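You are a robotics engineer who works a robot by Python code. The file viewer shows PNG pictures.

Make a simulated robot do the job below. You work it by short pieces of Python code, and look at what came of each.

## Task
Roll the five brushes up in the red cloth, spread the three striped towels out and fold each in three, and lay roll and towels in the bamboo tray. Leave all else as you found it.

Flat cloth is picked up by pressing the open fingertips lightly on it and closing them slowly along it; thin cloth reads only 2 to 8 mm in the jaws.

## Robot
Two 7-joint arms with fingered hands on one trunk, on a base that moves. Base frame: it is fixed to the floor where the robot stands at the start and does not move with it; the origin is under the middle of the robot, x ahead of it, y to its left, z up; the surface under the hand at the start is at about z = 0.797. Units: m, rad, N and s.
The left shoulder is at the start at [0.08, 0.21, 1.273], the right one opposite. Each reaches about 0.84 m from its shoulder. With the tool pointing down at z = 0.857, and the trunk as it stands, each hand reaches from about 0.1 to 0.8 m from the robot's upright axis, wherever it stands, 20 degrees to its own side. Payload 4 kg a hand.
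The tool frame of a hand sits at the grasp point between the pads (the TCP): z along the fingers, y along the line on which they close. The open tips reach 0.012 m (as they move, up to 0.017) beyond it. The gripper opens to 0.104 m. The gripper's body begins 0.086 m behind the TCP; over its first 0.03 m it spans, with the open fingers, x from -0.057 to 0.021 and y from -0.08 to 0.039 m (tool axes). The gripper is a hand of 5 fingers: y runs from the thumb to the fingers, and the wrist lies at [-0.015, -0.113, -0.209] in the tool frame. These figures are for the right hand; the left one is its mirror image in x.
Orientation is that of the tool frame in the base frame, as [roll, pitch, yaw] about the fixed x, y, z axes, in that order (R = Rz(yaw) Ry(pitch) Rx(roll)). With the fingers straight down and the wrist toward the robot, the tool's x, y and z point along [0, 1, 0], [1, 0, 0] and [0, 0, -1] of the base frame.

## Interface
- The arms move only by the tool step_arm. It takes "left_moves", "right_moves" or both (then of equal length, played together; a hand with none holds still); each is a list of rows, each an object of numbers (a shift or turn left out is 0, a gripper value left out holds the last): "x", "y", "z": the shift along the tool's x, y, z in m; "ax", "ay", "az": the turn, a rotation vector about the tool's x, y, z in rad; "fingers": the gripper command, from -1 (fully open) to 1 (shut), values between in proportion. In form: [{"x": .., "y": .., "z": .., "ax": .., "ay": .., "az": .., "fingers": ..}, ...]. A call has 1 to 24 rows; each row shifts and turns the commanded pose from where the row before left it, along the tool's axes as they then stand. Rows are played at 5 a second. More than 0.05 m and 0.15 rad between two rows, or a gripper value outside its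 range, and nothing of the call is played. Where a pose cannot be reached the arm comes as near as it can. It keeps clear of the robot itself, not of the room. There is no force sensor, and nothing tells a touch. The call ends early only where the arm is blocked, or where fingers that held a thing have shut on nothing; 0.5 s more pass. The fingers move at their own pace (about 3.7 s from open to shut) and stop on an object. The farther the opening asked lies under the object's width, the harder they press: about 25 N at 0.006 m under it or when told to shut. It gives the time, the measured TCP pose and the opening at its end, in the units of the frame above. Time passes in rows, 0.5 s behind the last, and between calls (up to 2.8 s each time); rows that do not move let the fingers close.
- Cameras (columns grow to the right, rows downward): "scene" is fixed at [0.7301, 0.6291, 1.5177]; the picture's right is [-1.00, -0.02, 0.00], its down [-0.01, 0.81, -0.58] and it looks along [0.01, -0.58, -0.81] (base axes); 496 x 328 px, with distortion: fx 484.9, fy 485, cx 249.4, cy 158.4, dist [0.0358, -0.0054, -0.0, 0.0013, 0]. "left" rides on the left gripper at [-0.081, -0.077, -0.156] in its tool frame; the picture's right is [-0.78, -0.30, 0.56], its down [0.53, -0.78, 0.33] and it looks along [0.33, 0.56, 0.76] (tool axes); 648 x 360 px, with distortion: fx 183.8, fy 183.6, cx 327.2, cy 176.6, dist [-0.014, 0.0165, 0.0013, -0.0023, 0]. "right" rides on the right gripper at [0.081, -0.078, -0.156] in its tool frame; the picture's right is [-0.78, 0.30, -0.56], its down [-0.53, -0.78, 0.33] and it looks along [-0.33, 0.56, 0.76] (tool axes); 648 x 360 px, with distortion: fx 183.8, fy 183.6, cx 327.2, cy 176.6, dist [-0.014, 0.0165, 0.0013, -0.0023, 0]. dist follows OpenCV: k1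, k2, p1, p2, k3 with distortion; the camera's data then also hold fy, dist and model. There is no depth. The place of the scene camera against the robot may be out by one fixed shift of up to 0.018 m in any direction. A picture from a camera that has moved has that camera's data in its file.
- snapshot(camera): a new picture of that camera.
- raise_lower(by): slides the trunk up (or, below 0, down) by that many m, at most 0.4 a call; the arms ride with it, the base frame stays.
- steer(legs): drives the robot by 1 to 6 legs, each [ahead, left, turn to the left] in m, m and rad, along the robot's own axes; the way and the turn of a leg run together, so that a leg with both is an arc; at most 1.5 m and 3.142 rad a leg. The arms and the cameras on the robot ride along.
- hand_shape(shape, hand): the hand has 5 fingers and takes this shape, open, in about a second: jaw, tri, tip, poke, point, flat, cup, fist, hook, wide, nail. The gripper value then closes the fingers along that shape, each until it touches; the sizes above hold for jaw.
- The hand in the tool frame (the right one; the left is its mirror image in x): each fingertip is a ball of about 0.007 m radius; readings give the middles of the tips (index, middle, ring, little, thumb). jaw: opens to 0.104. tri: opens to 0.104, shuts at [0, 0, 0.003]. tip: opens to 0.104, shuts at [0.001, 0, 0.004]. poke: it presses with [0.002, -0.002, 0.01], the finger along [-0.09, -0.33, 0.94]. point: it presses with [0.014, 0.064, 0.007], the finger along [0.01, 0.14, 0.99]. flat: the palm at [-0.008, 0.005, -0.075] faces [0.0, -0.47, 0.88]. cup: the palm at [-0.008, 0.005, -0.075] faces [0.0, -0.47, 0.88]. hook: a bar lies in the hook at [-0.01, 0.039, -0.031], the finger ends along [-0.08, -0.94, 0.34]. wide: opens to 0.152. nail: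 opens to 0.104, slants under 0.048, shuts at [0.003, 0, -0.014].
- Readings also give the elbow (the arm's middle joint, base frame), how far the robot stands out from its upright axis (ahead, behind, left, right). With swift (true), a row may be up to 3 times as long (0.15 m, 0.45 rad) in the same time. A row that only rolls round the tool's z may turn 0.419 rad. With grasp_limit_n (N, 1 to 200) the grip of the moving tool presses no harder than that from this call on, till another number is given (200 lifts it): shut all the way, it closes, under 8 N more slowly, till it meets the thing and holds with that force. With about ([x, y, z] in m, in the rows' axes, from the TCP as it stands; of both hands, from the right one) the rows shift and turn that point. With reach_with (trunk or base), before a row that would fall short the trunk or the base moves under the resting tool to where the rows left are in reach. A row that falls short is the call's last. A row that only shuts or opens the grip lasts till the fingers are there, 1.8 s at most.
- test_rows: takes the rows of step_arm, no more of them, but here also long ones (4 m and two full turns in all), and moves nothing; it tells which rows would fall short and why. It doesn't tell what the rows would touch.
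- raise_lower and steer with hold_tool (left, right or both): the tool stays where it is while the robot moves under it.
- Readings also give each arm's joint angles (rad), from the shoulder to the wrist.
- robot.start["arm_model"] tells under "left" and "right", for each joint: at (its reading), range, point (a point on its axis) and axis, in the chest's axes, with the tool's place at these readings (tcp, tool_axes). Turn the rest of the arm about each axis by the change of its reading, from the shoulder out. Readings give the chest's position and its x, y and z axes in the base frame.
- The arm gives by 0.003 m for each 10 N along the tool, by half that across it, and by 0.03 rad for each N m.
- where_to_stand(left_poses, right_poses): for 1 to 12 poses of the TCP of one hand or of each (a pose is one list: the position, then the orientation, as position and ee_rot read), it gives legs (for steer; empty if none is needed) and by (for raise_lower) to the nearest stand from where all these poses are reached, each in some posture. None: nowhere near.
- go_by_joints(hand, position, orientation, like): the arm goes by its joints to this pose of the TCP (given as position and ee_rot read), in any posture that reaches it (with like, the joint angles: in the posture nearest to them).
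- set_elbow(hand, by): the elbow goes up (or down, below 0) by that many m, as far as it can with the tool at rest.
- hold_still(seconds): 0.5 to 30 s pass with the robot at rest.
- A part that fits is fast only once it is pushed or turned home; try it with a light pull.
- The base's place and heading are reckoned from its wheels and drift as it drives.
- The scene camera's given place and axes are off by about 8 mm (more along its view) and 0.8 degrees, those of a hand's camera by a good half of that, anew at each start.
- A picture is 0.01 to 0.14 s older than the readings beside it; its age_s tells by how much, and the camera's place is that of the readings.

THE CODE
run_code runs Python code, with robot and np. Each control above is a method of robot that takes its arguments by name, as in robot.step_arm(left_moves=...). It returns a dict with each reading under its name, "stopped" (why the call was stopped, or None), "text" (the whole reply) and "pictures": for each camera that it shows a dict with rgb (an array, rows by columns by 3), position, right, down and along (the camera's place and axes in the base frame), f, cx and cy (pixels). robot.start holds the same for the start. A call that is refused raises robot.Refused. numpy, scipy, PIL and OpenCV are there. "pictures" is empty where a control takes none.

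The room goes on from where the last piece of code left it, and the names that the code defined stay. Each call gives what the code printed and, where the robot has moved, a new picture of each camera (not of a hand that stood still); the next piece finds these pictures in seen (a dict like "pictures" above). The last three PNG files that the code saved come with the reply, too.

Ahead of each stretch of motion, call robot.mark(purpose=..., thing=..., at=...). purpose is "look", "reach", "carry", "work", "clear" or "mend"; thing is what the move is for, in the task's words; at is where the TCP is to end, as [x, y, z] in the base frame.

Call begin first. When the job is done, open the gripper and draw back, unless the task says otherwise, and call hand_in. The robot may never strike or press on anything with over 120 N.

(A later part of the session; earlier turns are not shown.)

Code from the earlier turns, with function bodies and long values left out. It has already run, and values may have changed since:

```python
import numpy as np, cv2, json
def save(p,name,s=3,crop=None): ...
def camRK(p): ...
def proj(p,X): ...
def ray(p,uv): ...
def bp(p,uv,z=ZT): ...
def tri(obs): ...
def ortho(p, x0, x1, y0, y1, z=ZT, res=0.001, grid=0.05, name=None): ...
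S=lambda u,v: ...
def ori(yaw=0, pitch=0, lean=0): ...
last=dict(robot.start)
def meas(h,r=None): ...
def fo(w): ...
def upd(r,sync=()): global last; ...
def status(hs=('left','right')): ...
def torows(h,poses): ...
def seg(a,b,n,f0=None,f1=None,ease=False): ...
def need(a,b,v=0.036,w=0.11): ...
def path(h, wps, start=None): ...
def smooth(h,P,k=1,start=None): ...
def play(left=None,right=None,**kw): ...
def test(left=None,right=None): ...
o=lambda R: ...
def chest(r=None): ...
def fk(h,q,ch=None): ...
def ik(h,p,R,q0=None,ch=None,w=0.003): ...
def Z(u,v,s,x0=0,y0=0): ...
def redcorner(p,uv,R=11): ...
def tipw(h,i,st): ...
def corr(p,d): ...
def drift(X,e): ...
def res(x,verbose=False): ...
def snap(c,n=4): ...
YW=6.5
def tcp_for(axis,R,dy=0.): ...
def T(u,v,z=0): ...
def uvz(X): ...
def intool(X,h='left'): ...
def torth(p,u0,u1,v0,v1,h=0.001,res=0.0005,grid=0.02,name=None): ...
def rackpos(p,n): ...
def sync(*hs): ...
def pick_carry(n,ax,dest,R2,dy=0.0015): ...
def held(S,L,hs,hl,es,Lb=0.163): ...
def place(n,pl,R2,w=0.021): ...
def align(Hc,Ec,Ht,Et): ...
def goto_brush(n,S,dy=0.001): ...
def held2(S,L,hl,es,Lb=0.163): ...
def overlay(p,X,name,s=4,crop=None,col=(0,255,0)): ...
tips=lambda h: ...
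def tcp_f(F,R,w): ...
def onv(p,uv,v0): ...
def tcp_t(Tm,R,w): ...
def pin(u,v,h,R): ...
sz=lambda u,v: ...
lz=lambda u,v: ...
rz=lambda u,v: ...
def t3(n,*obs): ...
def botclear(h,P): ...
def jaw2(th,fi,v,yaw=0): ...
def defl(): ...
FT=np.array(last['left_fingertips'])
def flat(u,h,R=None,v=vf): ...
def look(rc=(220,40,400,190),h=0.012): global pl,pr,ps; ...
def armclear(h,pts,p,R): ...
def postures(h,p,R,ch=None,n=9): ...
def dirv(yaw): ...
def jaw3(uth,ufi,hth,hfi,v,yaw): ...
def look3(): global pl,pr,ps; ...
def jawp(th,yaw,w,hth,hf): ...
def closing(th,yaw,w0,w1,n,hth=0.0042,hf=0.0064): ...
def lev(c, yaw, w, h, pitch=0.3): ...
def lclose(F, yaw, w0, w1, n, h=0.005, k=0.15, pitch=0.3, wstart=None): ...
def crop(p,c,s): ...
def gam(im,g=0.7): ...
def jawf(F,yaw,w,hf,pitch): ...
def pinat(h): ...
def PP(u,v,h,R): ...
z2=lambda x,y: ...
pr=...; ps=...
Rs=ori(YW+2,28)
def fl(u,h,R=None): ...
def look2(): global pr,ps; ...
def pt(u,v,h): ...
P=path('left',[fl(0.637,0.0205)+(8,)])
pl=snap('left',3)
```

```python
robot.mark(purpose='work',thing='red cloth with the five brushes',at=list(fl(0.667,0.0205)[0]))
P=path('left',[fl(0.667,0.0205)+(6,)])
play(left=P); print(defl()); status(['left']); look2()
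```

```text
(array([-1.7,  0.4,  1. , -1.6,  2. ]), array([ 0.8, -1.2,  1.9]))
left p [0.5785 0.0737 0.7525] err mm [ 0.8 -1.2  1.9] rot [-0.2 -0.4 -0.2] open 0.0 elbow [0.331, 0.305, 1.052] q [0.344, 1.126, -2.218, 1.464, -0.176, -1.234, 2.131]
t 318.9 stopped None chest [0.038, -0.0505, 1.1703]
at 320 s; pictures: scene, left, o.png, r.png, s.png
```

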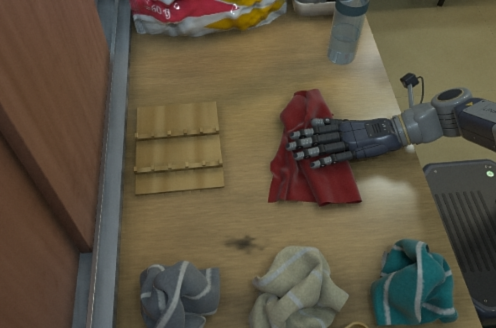

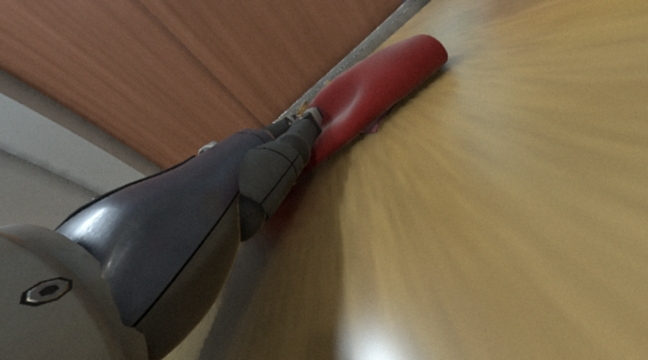

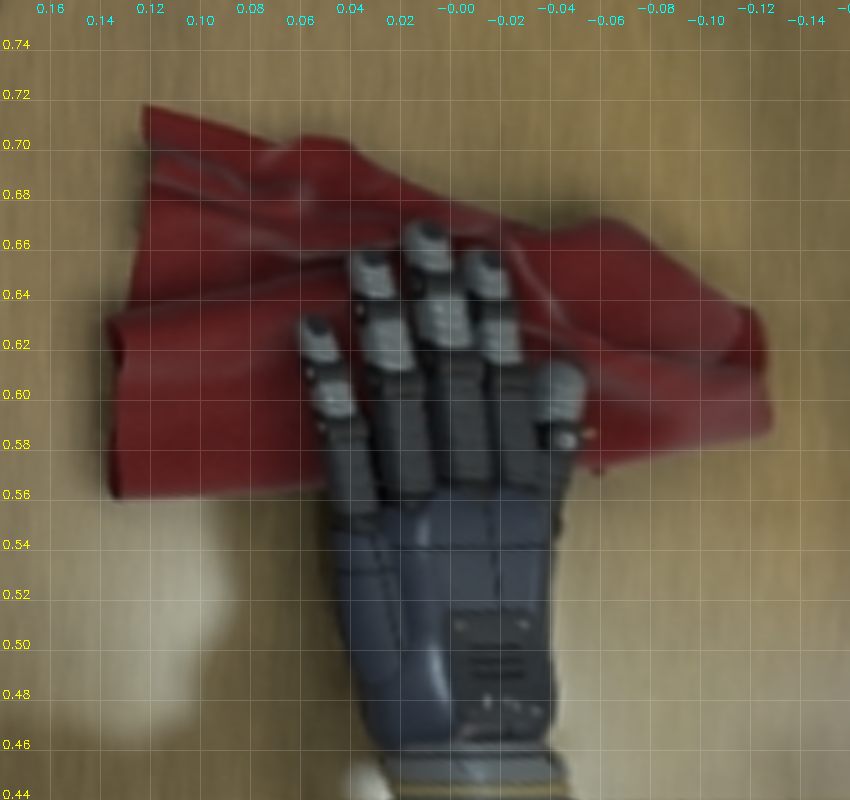

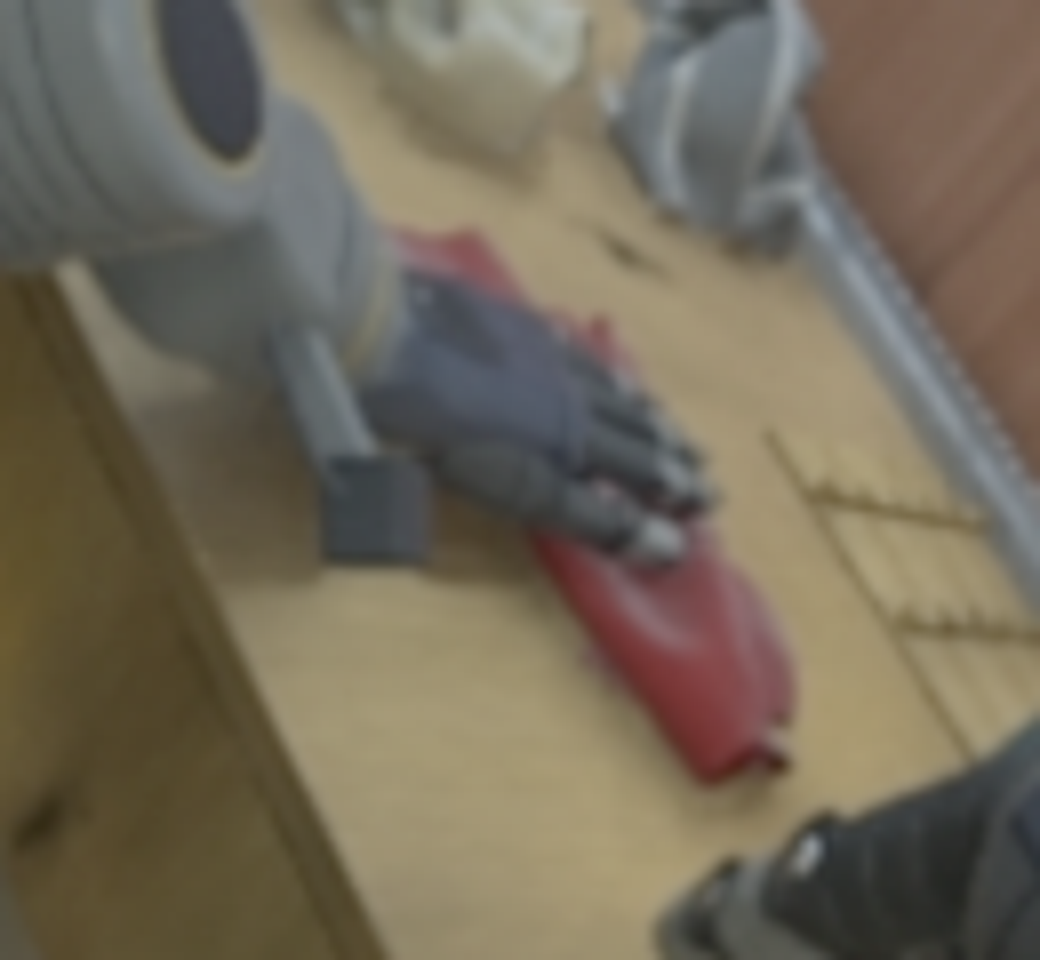

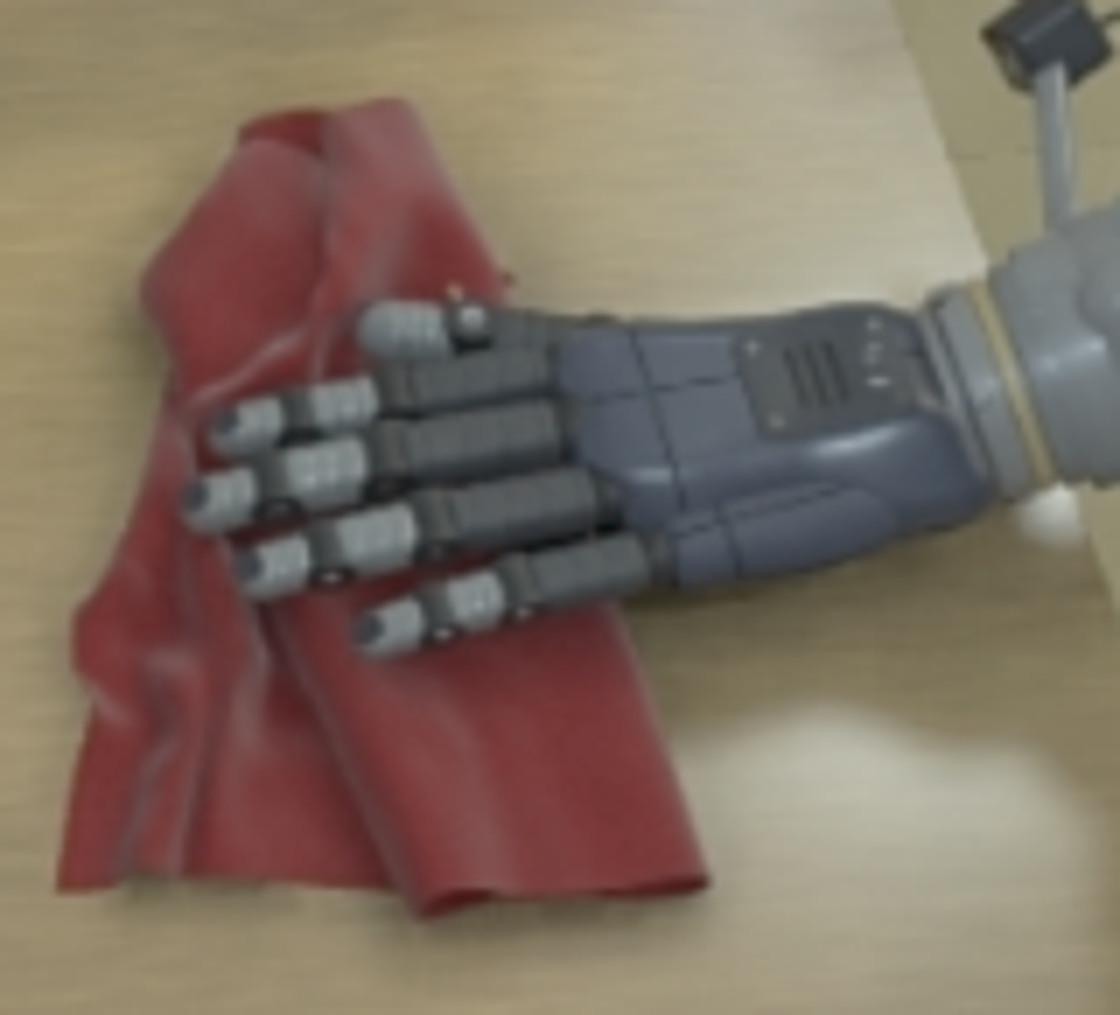

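```python
robot.mark(purpose='work',thing='red cloth with the five brushes',at=list(fl(0.648,0.021)[0]))
P=path('left',[fl(0.668,0.036)+(2,),fl(0.655,0.046)+(1,),fl(0.61,0.046)+(2,),fl(0.598,0.036)+(1,),fl(0.599,0.0215)+(3,),fl(0.648,0.021)+(9,)])
play(left=P); print(defl()); status(['left']); look2()
```

```text
(array([ 1.5,  0.4,  1. , -1.6,  0.8]), array([ 1. , -1. ,  1.1]))
left p [0.5598 0.0718 0.7522] err mm [ 1.  -1.   1.1] rot [-0.1  0.1  0.1] open 0.0 elbow [0.33, 0.306, 1.05] q [0.351, 1.119, -2.243, 1.518, -0.183, -1.293, 2.133]
t 323.9 stopped None chest [0.0383, -0.0505, 1.1701]
at 324 s; pictures: scene, left, o.png, r.png, s.png
```

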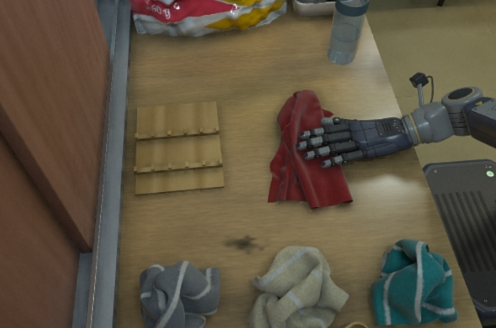

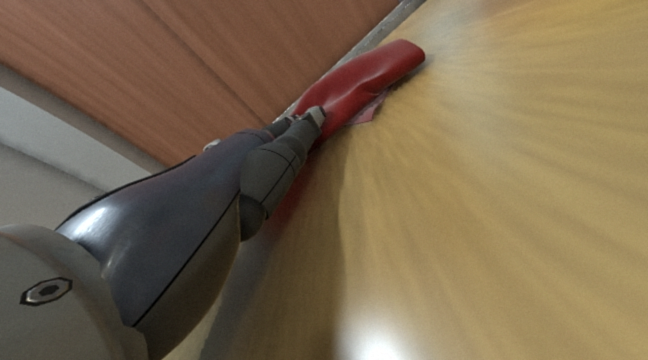

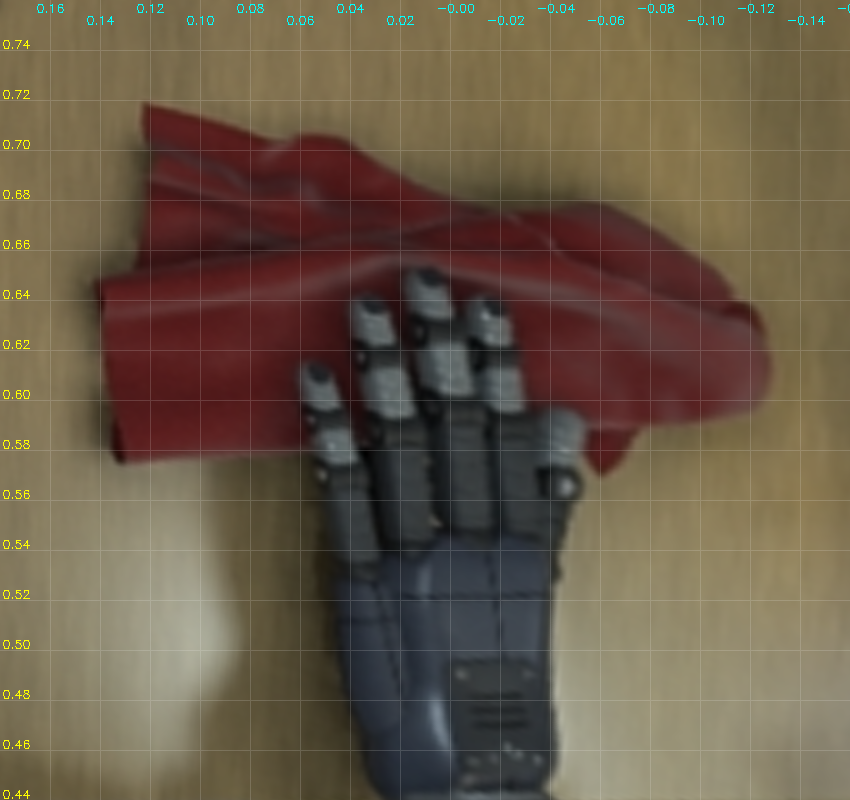

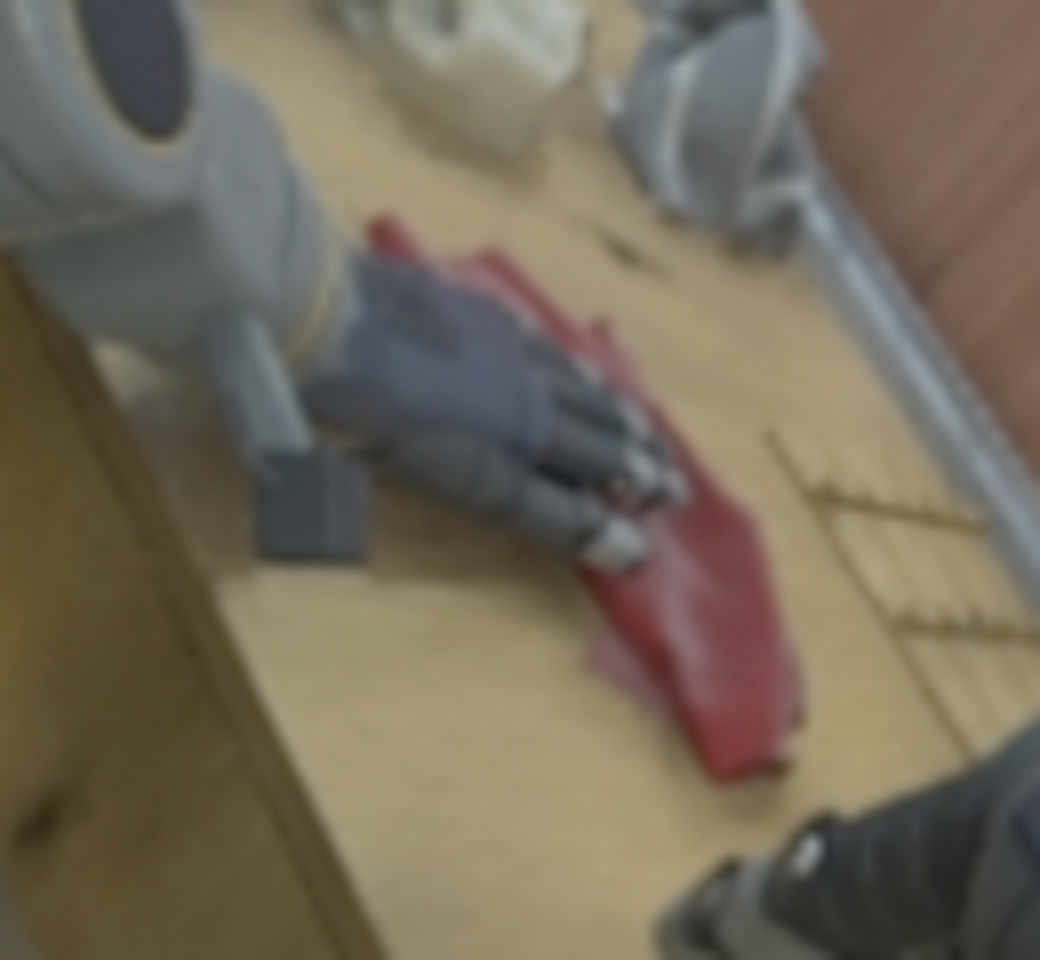

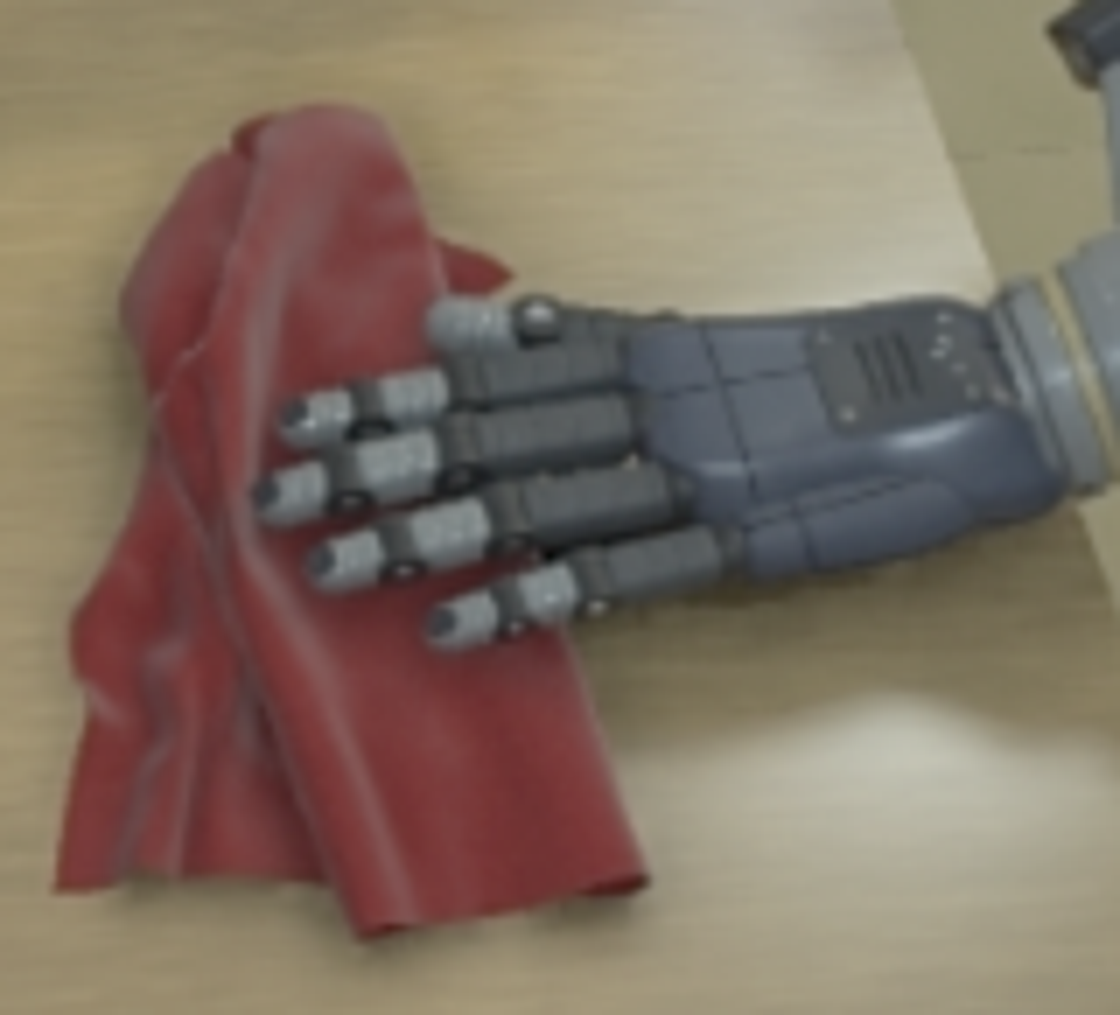

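```python
robot.mark(purpose='work',thing='red cloth with the five brushes',at=list(fl(0.695,0.021)[0]))
P=path('left',[fl(0.695,0.021)+(8,)])
play(left=P); print(defl()); status(['left']); look2()
```

```text
(array([ 1.5, -2.6,  1. , -1.6,  1.2]), array([ 0.9, -1. ,  1.7]))
left p [0.6064 0.0771 0.7528] err mm [ 0.9 -1.   1.7] rot [-0.2 -0.2  0.1] open 0.0 elbow [0.339, 0.298, 1.06] q [0.309, 1.155, -2.197, 1.377, -0.133, -1.155, 2.124]
t 326.1 stopped None chest [0.0381, -0.0505, 1.1699]
at 327 s; pictures: scene, left, o.png, r.png, s.png
```

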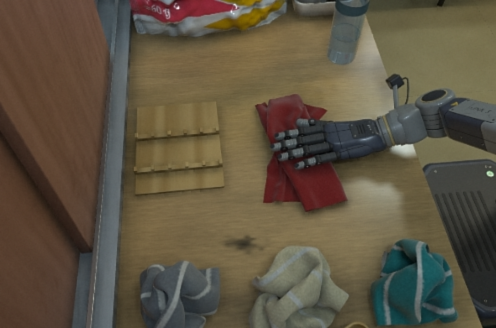

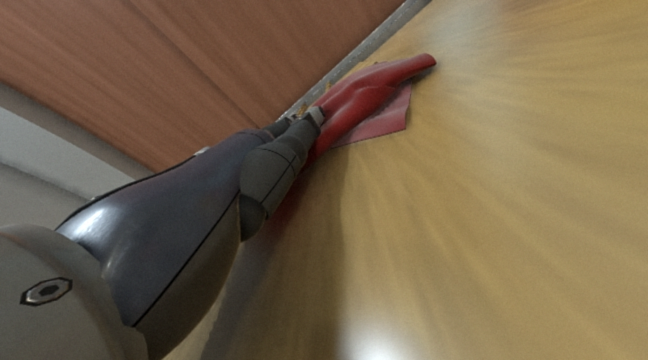

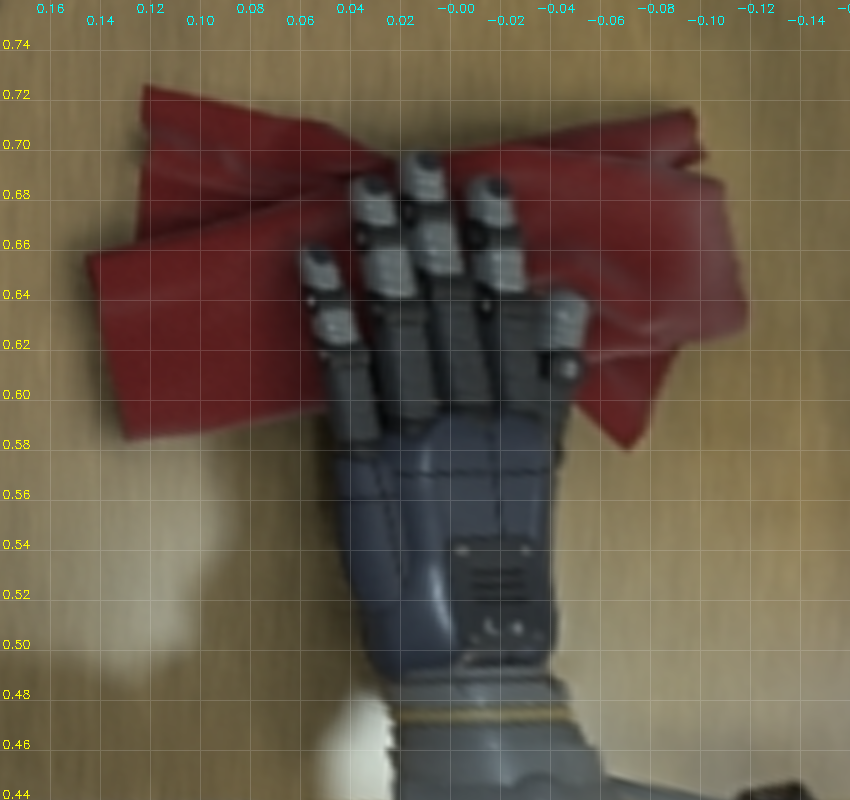

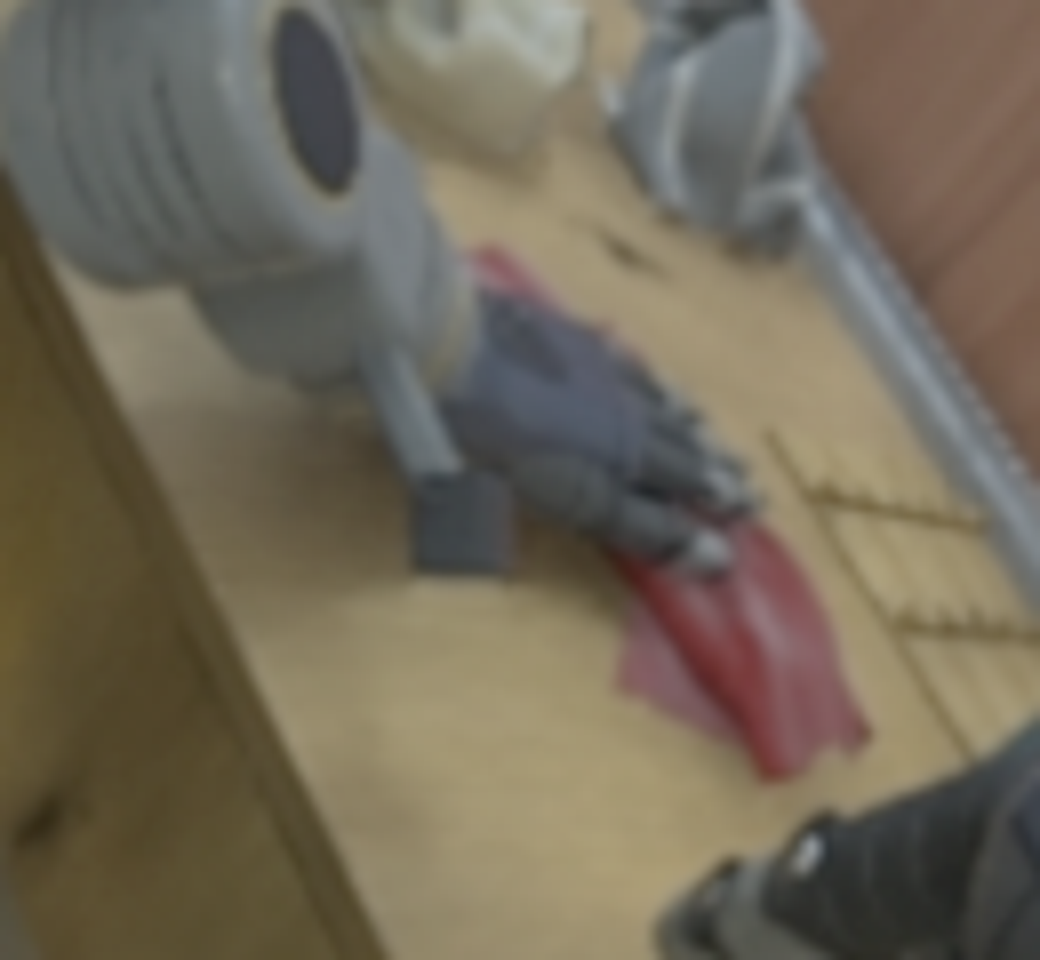

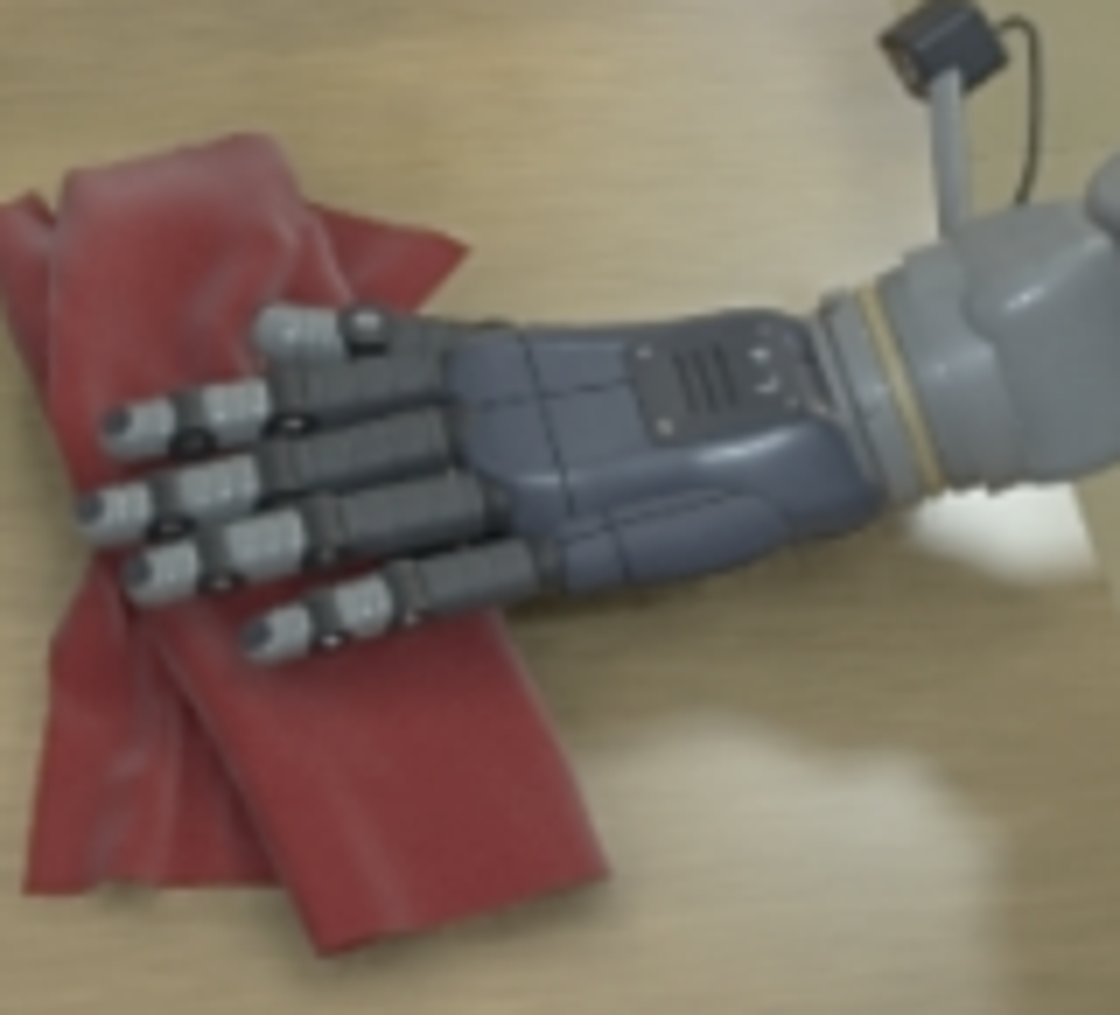

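```python
vf=0.04
def fl(u,h,R=None,v=None): 
    R=Rs if R is None else R
    return (flat(u,h,R,vf if v is None else v),R,None)
robot.mark(purpose='work',thing='red cloth with the five brushes',at=list(fl(0.615,0.04)[0]))
P=path('left',[fl(0.696,0.037,v=0.012)+(2,),fl(0.68,0.048,v=0.018)+(1,),fl(0.63,0.048,v=0.036)+(2,),fl(0.615,0.040)+(1,)])
play(left=P); status(['left']); look2()
p0=robot.start['pictures']['scene']
print(p0.keys())
```

```text
left p [0.5243 0.0966 0.7707] err mm [ 1.5 -0.3  0.6] rot [-0.1  0.1  0.1] open 0.0 elbow [0.317, 0.335, 1.064] q [0.471, 1.164, -2.325, 1.703, -0.227, -1.372, 2.15]
t 328.8 stopped None chest [0.0383, -0.0503, 1.1703]
dict_keys(['position', 'right', 'down', 'along', 'f', 'cx', 'cy', 'fy', 'dist', 'model', 'age_s', 'rgb'])
at 329 s; pictures: scene, left, o.png, r.png, s.png
```

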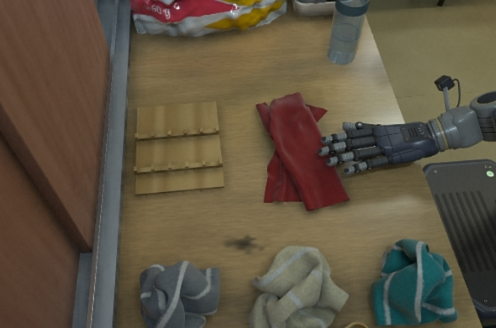

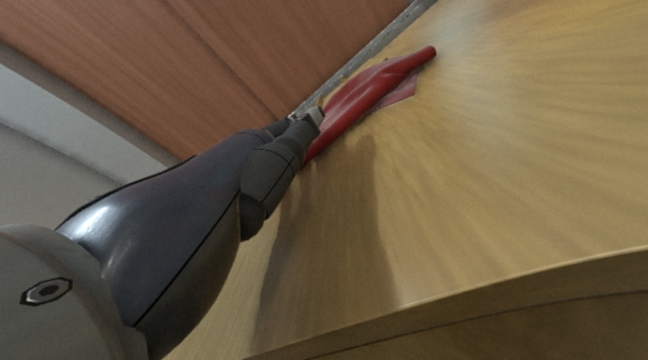

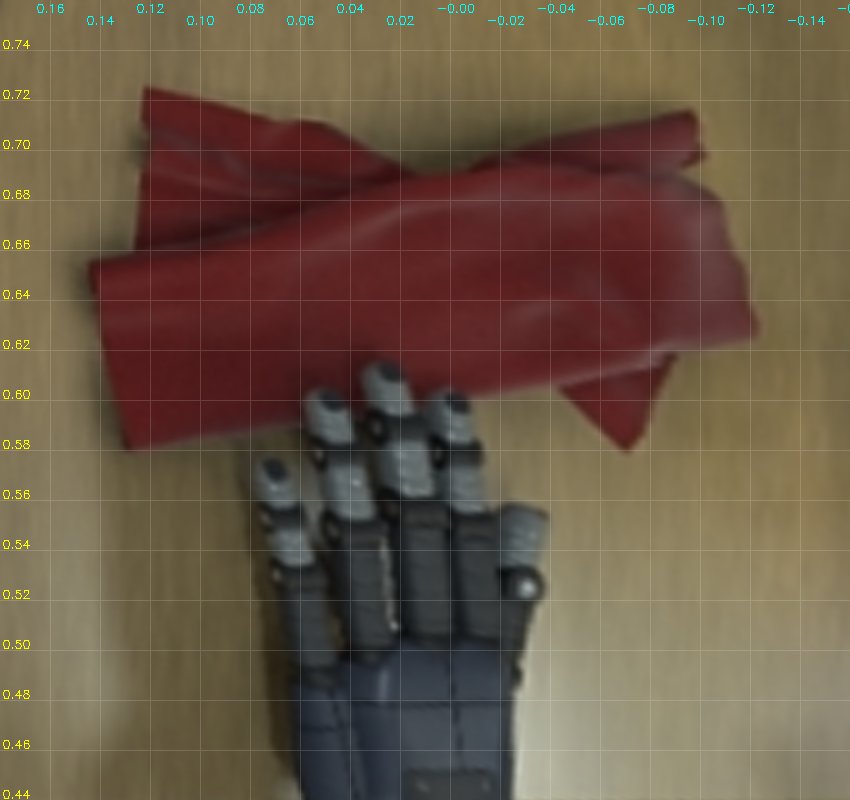

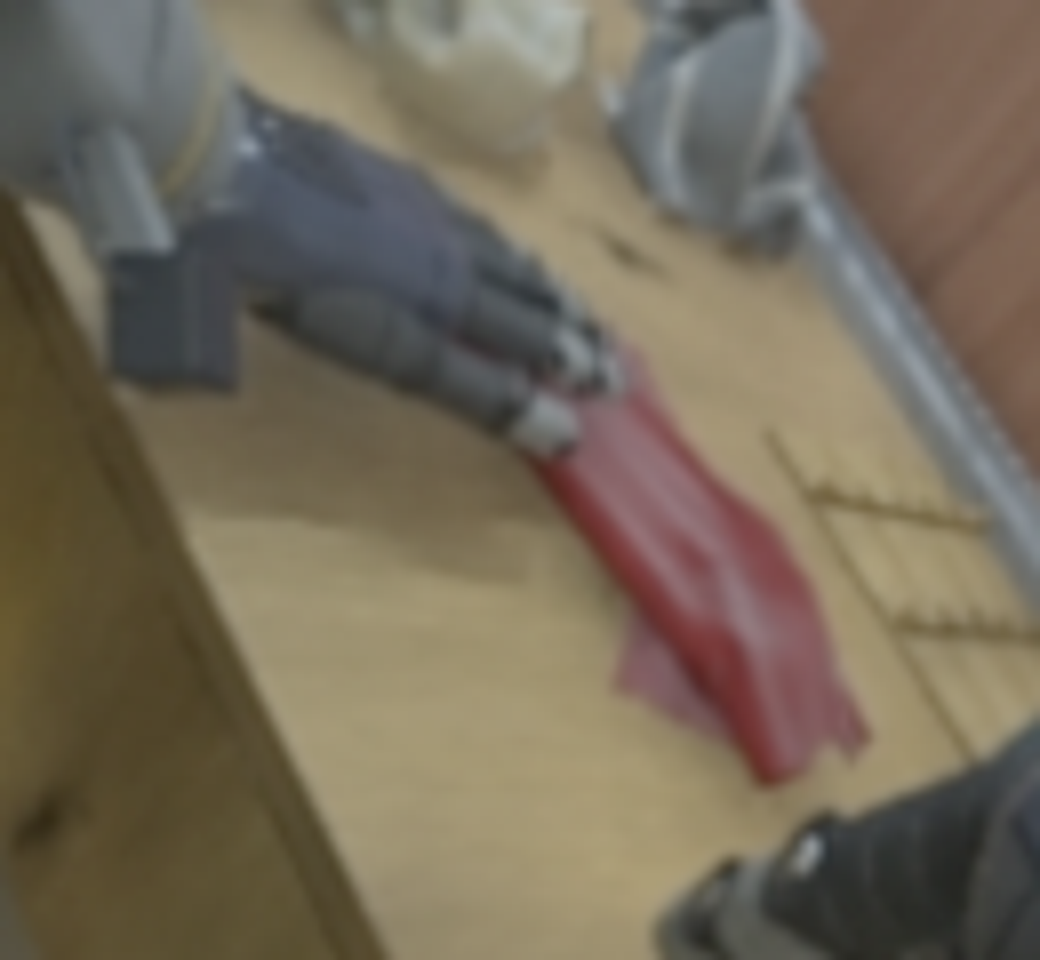

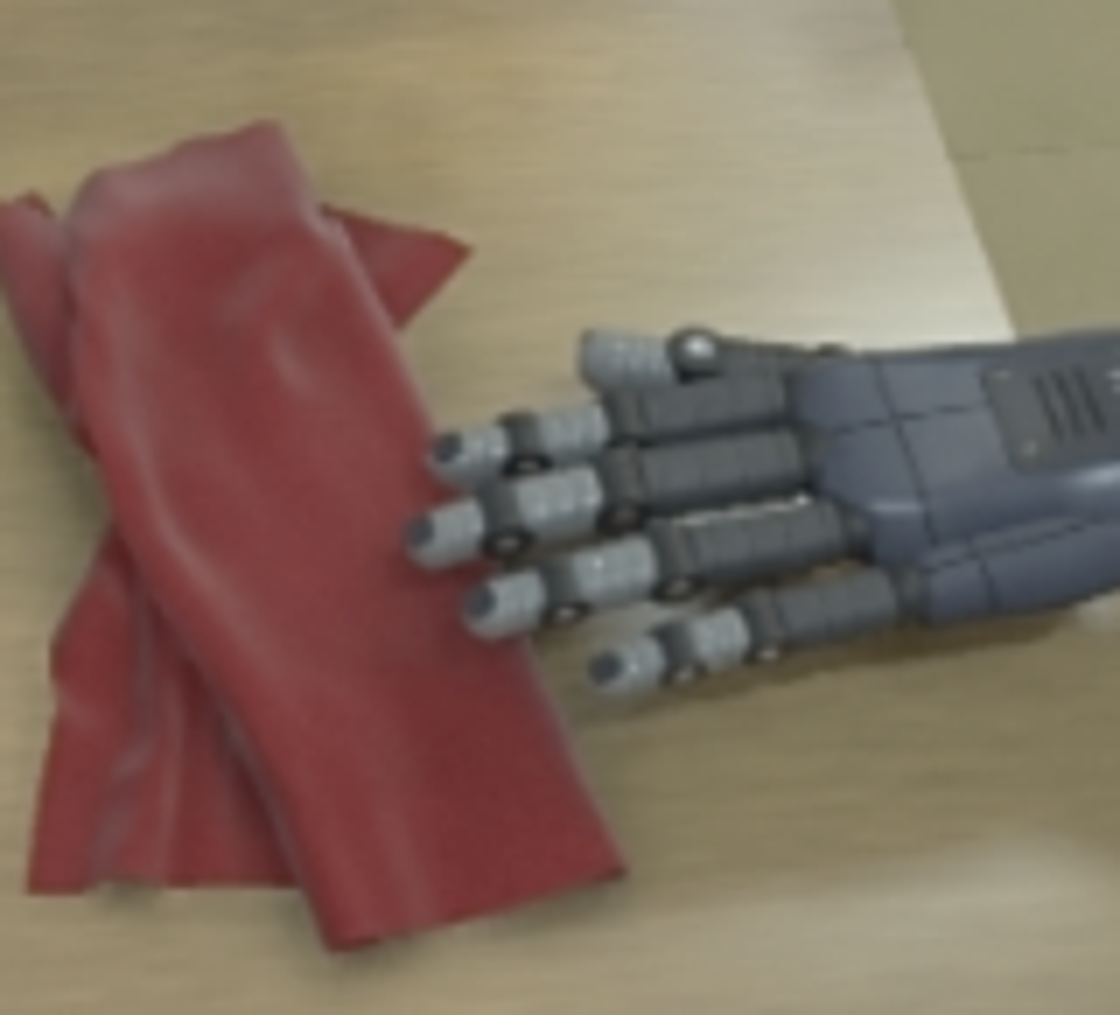

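```python
robot.mark(purpose='work',thing='red cloth with the five brushes',at=list(fl(0.69,0.021)[0]))
P=path('left',[fl(0.615,0.0215)+(3,),fl(0.69,0.021)+(13,)])
play(left=P); print(defl()); status(['left']); look2()
torth(p0,0.40,0.80,-0.2,0.25,0.002,0.0006,0.02,'r.png')
```

```text
(array([ 1.5, -3. ,  1. , -1.6,  1. ]), array([ 0.9, -0.3,  3. ]))
left p [0.5982 0.105  0.7541] err mm [ 0.9 -0.3  3. ] rot [-0.3  0.   0.1] open 0.0 elbow [0.32, 0.325, 1.056] q [0.428, 1.138, -2.208, 1.433, -0.208, -1.133, 2.098]
t 332.5 stopped None chest [0.038, -0.0504, 1.171]
at 333 s; pictures: scene, left, o.png, s.png, r.png
```

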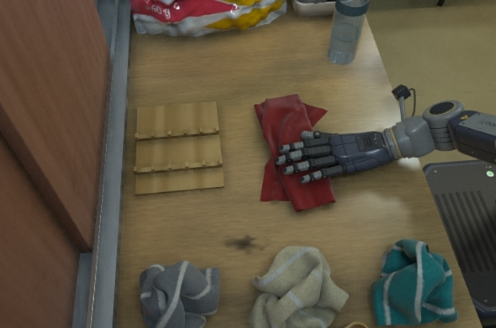

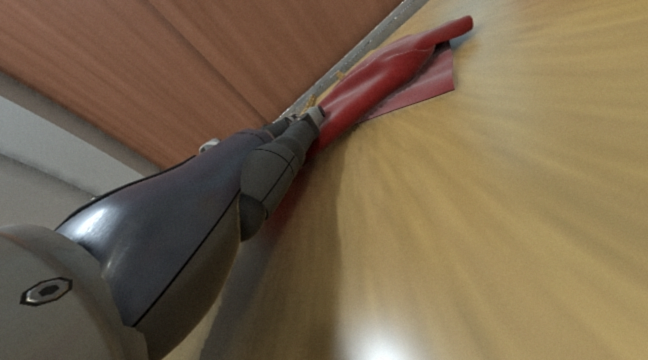

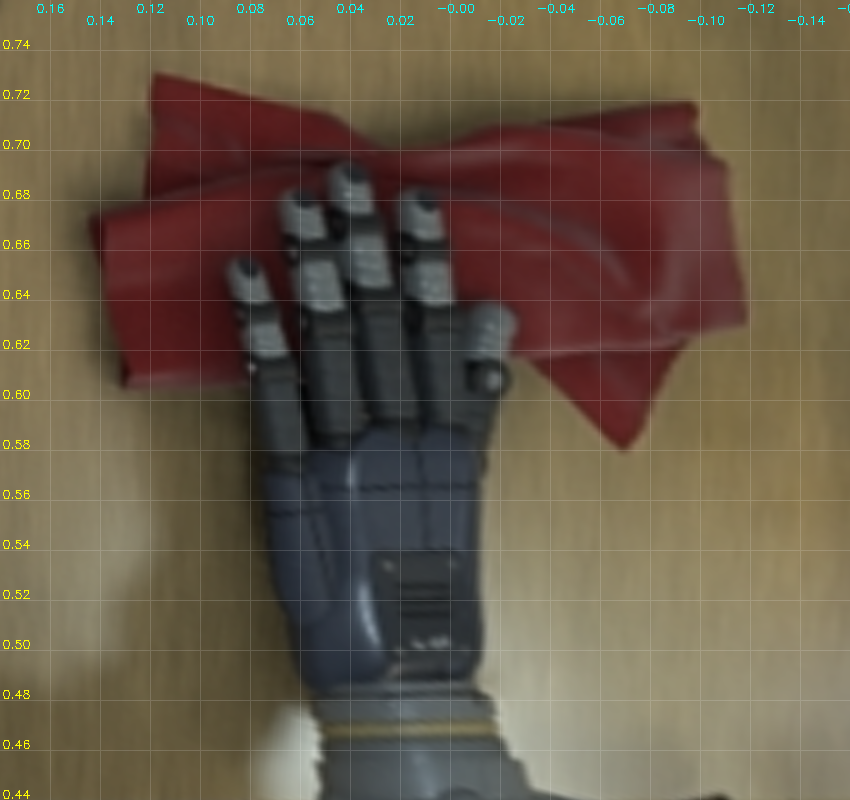

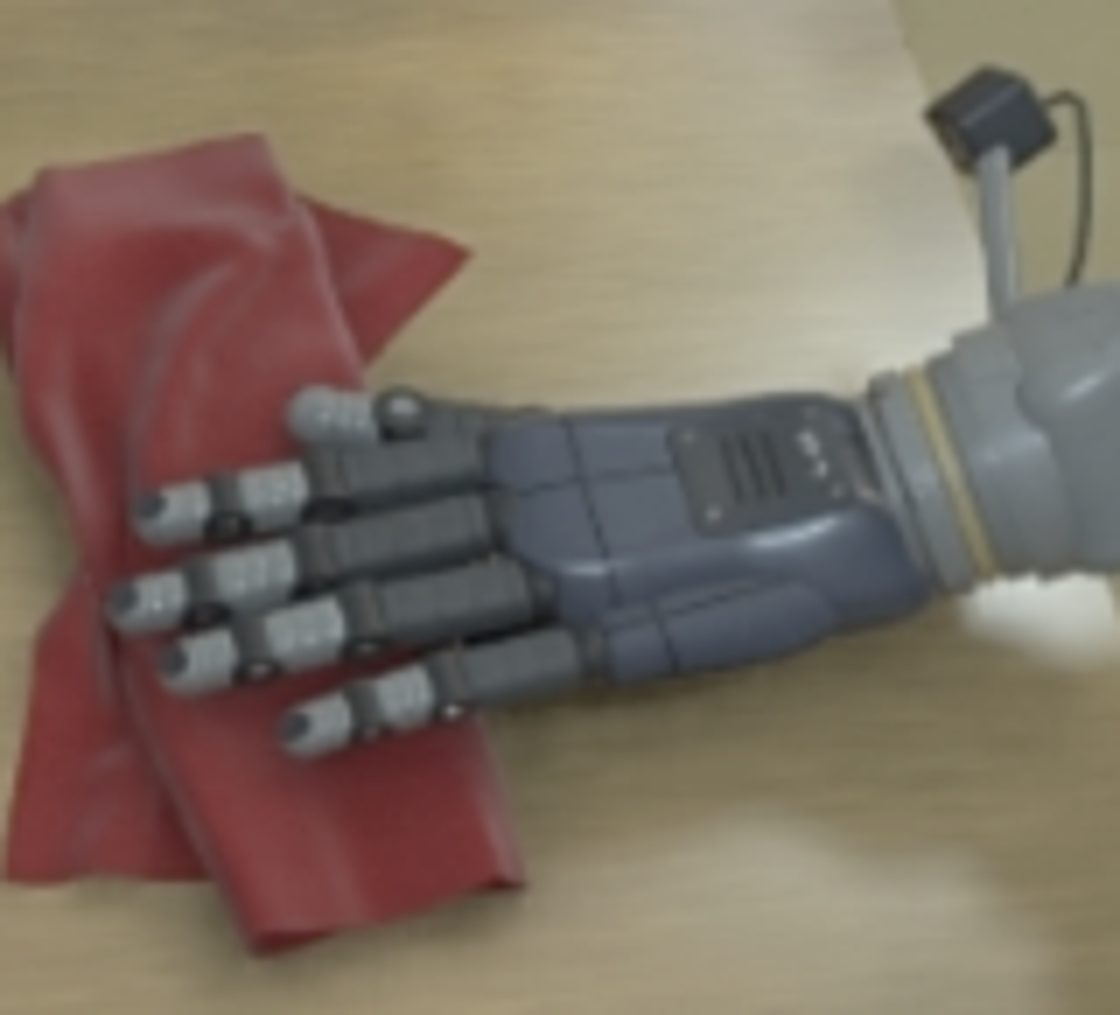

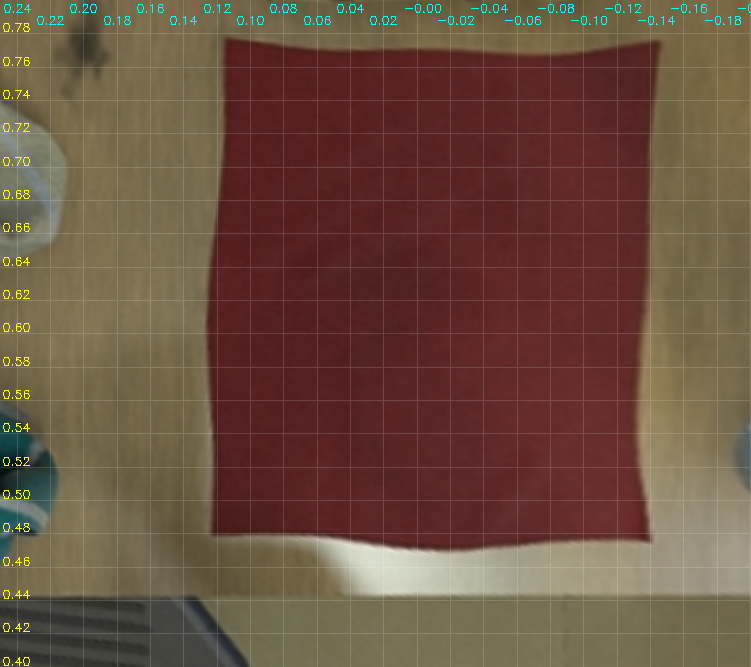

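```python
def look2(u0=0.52,u1=0.84):
    global ps,pr
    ps=snap('scene',4); pr=snap('right',3)
    torth(ps,u0,u1,-0.16,0.18,0.012,0.0004,0.02,'o.png'); save(gam(ps['rgb']),'s.png',7,(215,75,375,220))
robot.mark(purpose='work',thing='red cloth with the five brushes',at=list(fl(0.755,0.022)[0]))
P=path('left',[fl(0.755,0.022)+(11,)])
play(left=P); print(defl()); status(['left']); look2()
```

```text
(array([ 1.5,  0.9,  1. , -1.6, -0. ]), array([ 1.3, -0.9,  1.9]))
left p [0.6632 0.1118 0.754 ] err mm [ 1.3 -0.9  1.9] rot [ 0.  -0.1  0. ] open 0.0 elbow [0.334, 0.306, 1.06] q [0.34, 1.159, -2.122, 1.196, -0.138, -0.939, 2.063]
t 335.8 stopped None chest [0.0382, -0.0505, 1.1707]
at 337 s; pictures: scene, left, o.png, s.png
```

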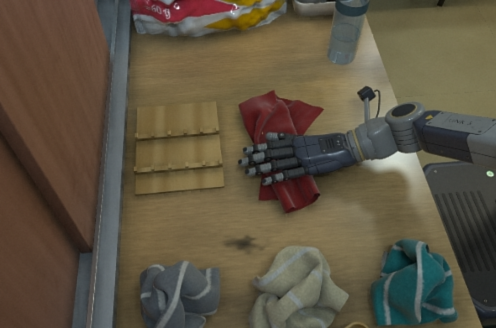

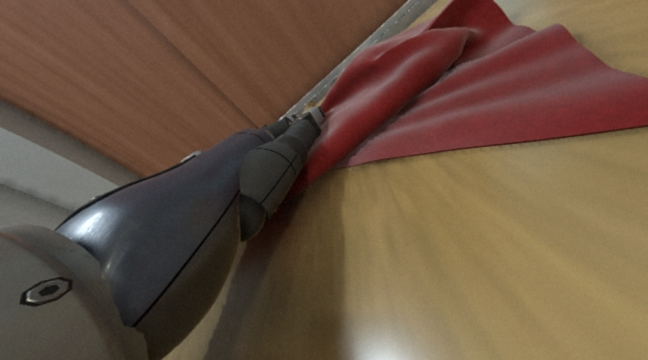

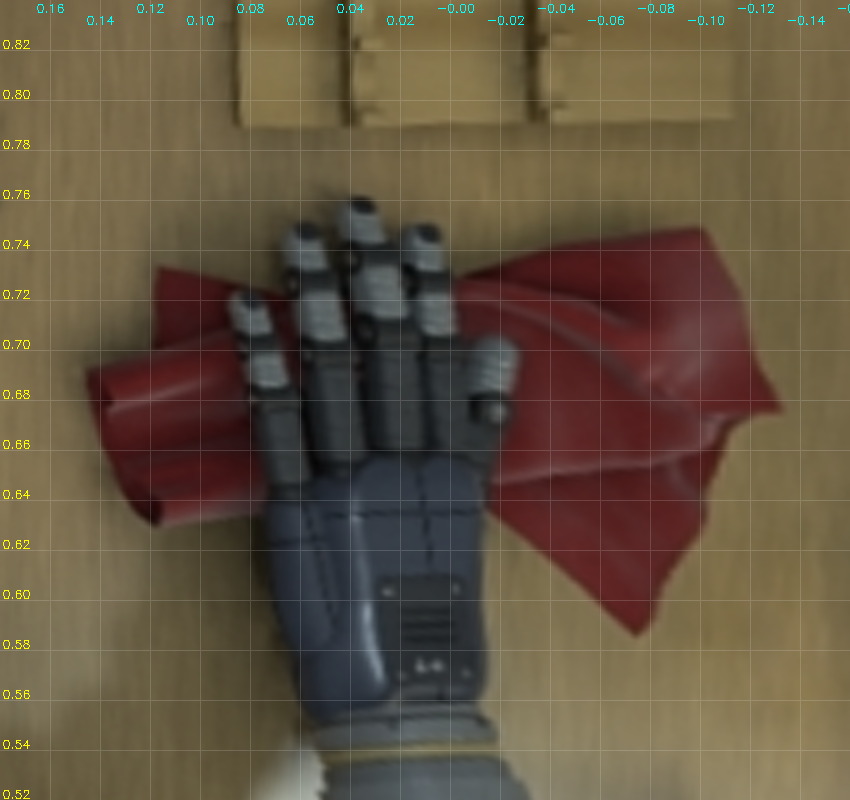

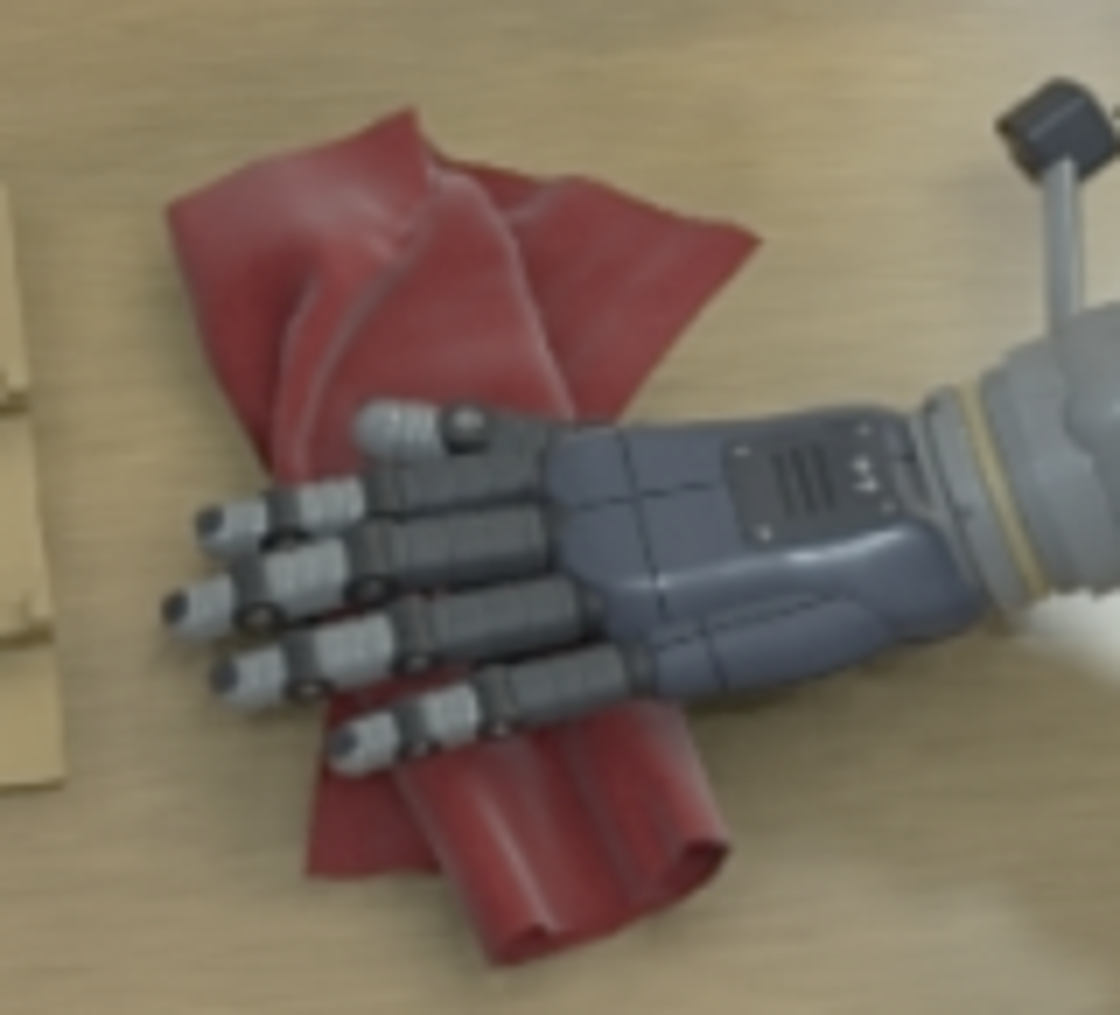

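```python
Ra=ori(YW+12,28);Rb=ori(YW+2,28)
robot.mark(purpose='work',thing='red cloth with the five brushes',at=list(fl(0.765,0.023,Rb,0.036)[0]))
P=path('left',[fl(0.755,0.040)+(2,),fl(0.735,0.054,v=0.036)+(1,),fl(0.685,0.054,ori(YW+9,28),0.027)+(2,),fl(0.666,0.043,Ra,0.024)+(1,),fl(0.666,0.0235,Ra,0.024)+(3,),fl(0.716,0.023,ori(YW+7,28),0.032)+(9,),fl(0.765,0.023,Rb,0.036)+(9,)])
print(test(left=P[:24])['text'][:80])
play(left=P); print(defl()); status(['left']); look2()
```

```text
every row is in reach
left fingertips at the last pose, as now bent (base frame): [[0.733, 0.105, 0.824], [0.739, 0.129, 0.822], [0.726, 0.15, 0.822], [0.698, 0.167, 0.822], [0.692, 0.069, 0.823]]
every row is in reach
left fingertips at the last pose, as now bent (base frame)
(array([ 1.5,  0.9,  1. , -1.6, -0. ]), array([ 0.8, -0.3,  1.1]))
left p [0.6731 0.1096 0.7542] err mm [ 0.8 -0.3  1.1] rot [ 0.  -0.2  0. ] open 0.0 elbow [0.339, 0.3, 1.062] q [0.312, 1.166, -2.117, 1.154, -0.119, -0.915, 2.065]
t 343.3 stopped None chest [0.0385, -0.0505, 1.1704]
at 344 s; pictures: scene, left, o.png, s.png
```

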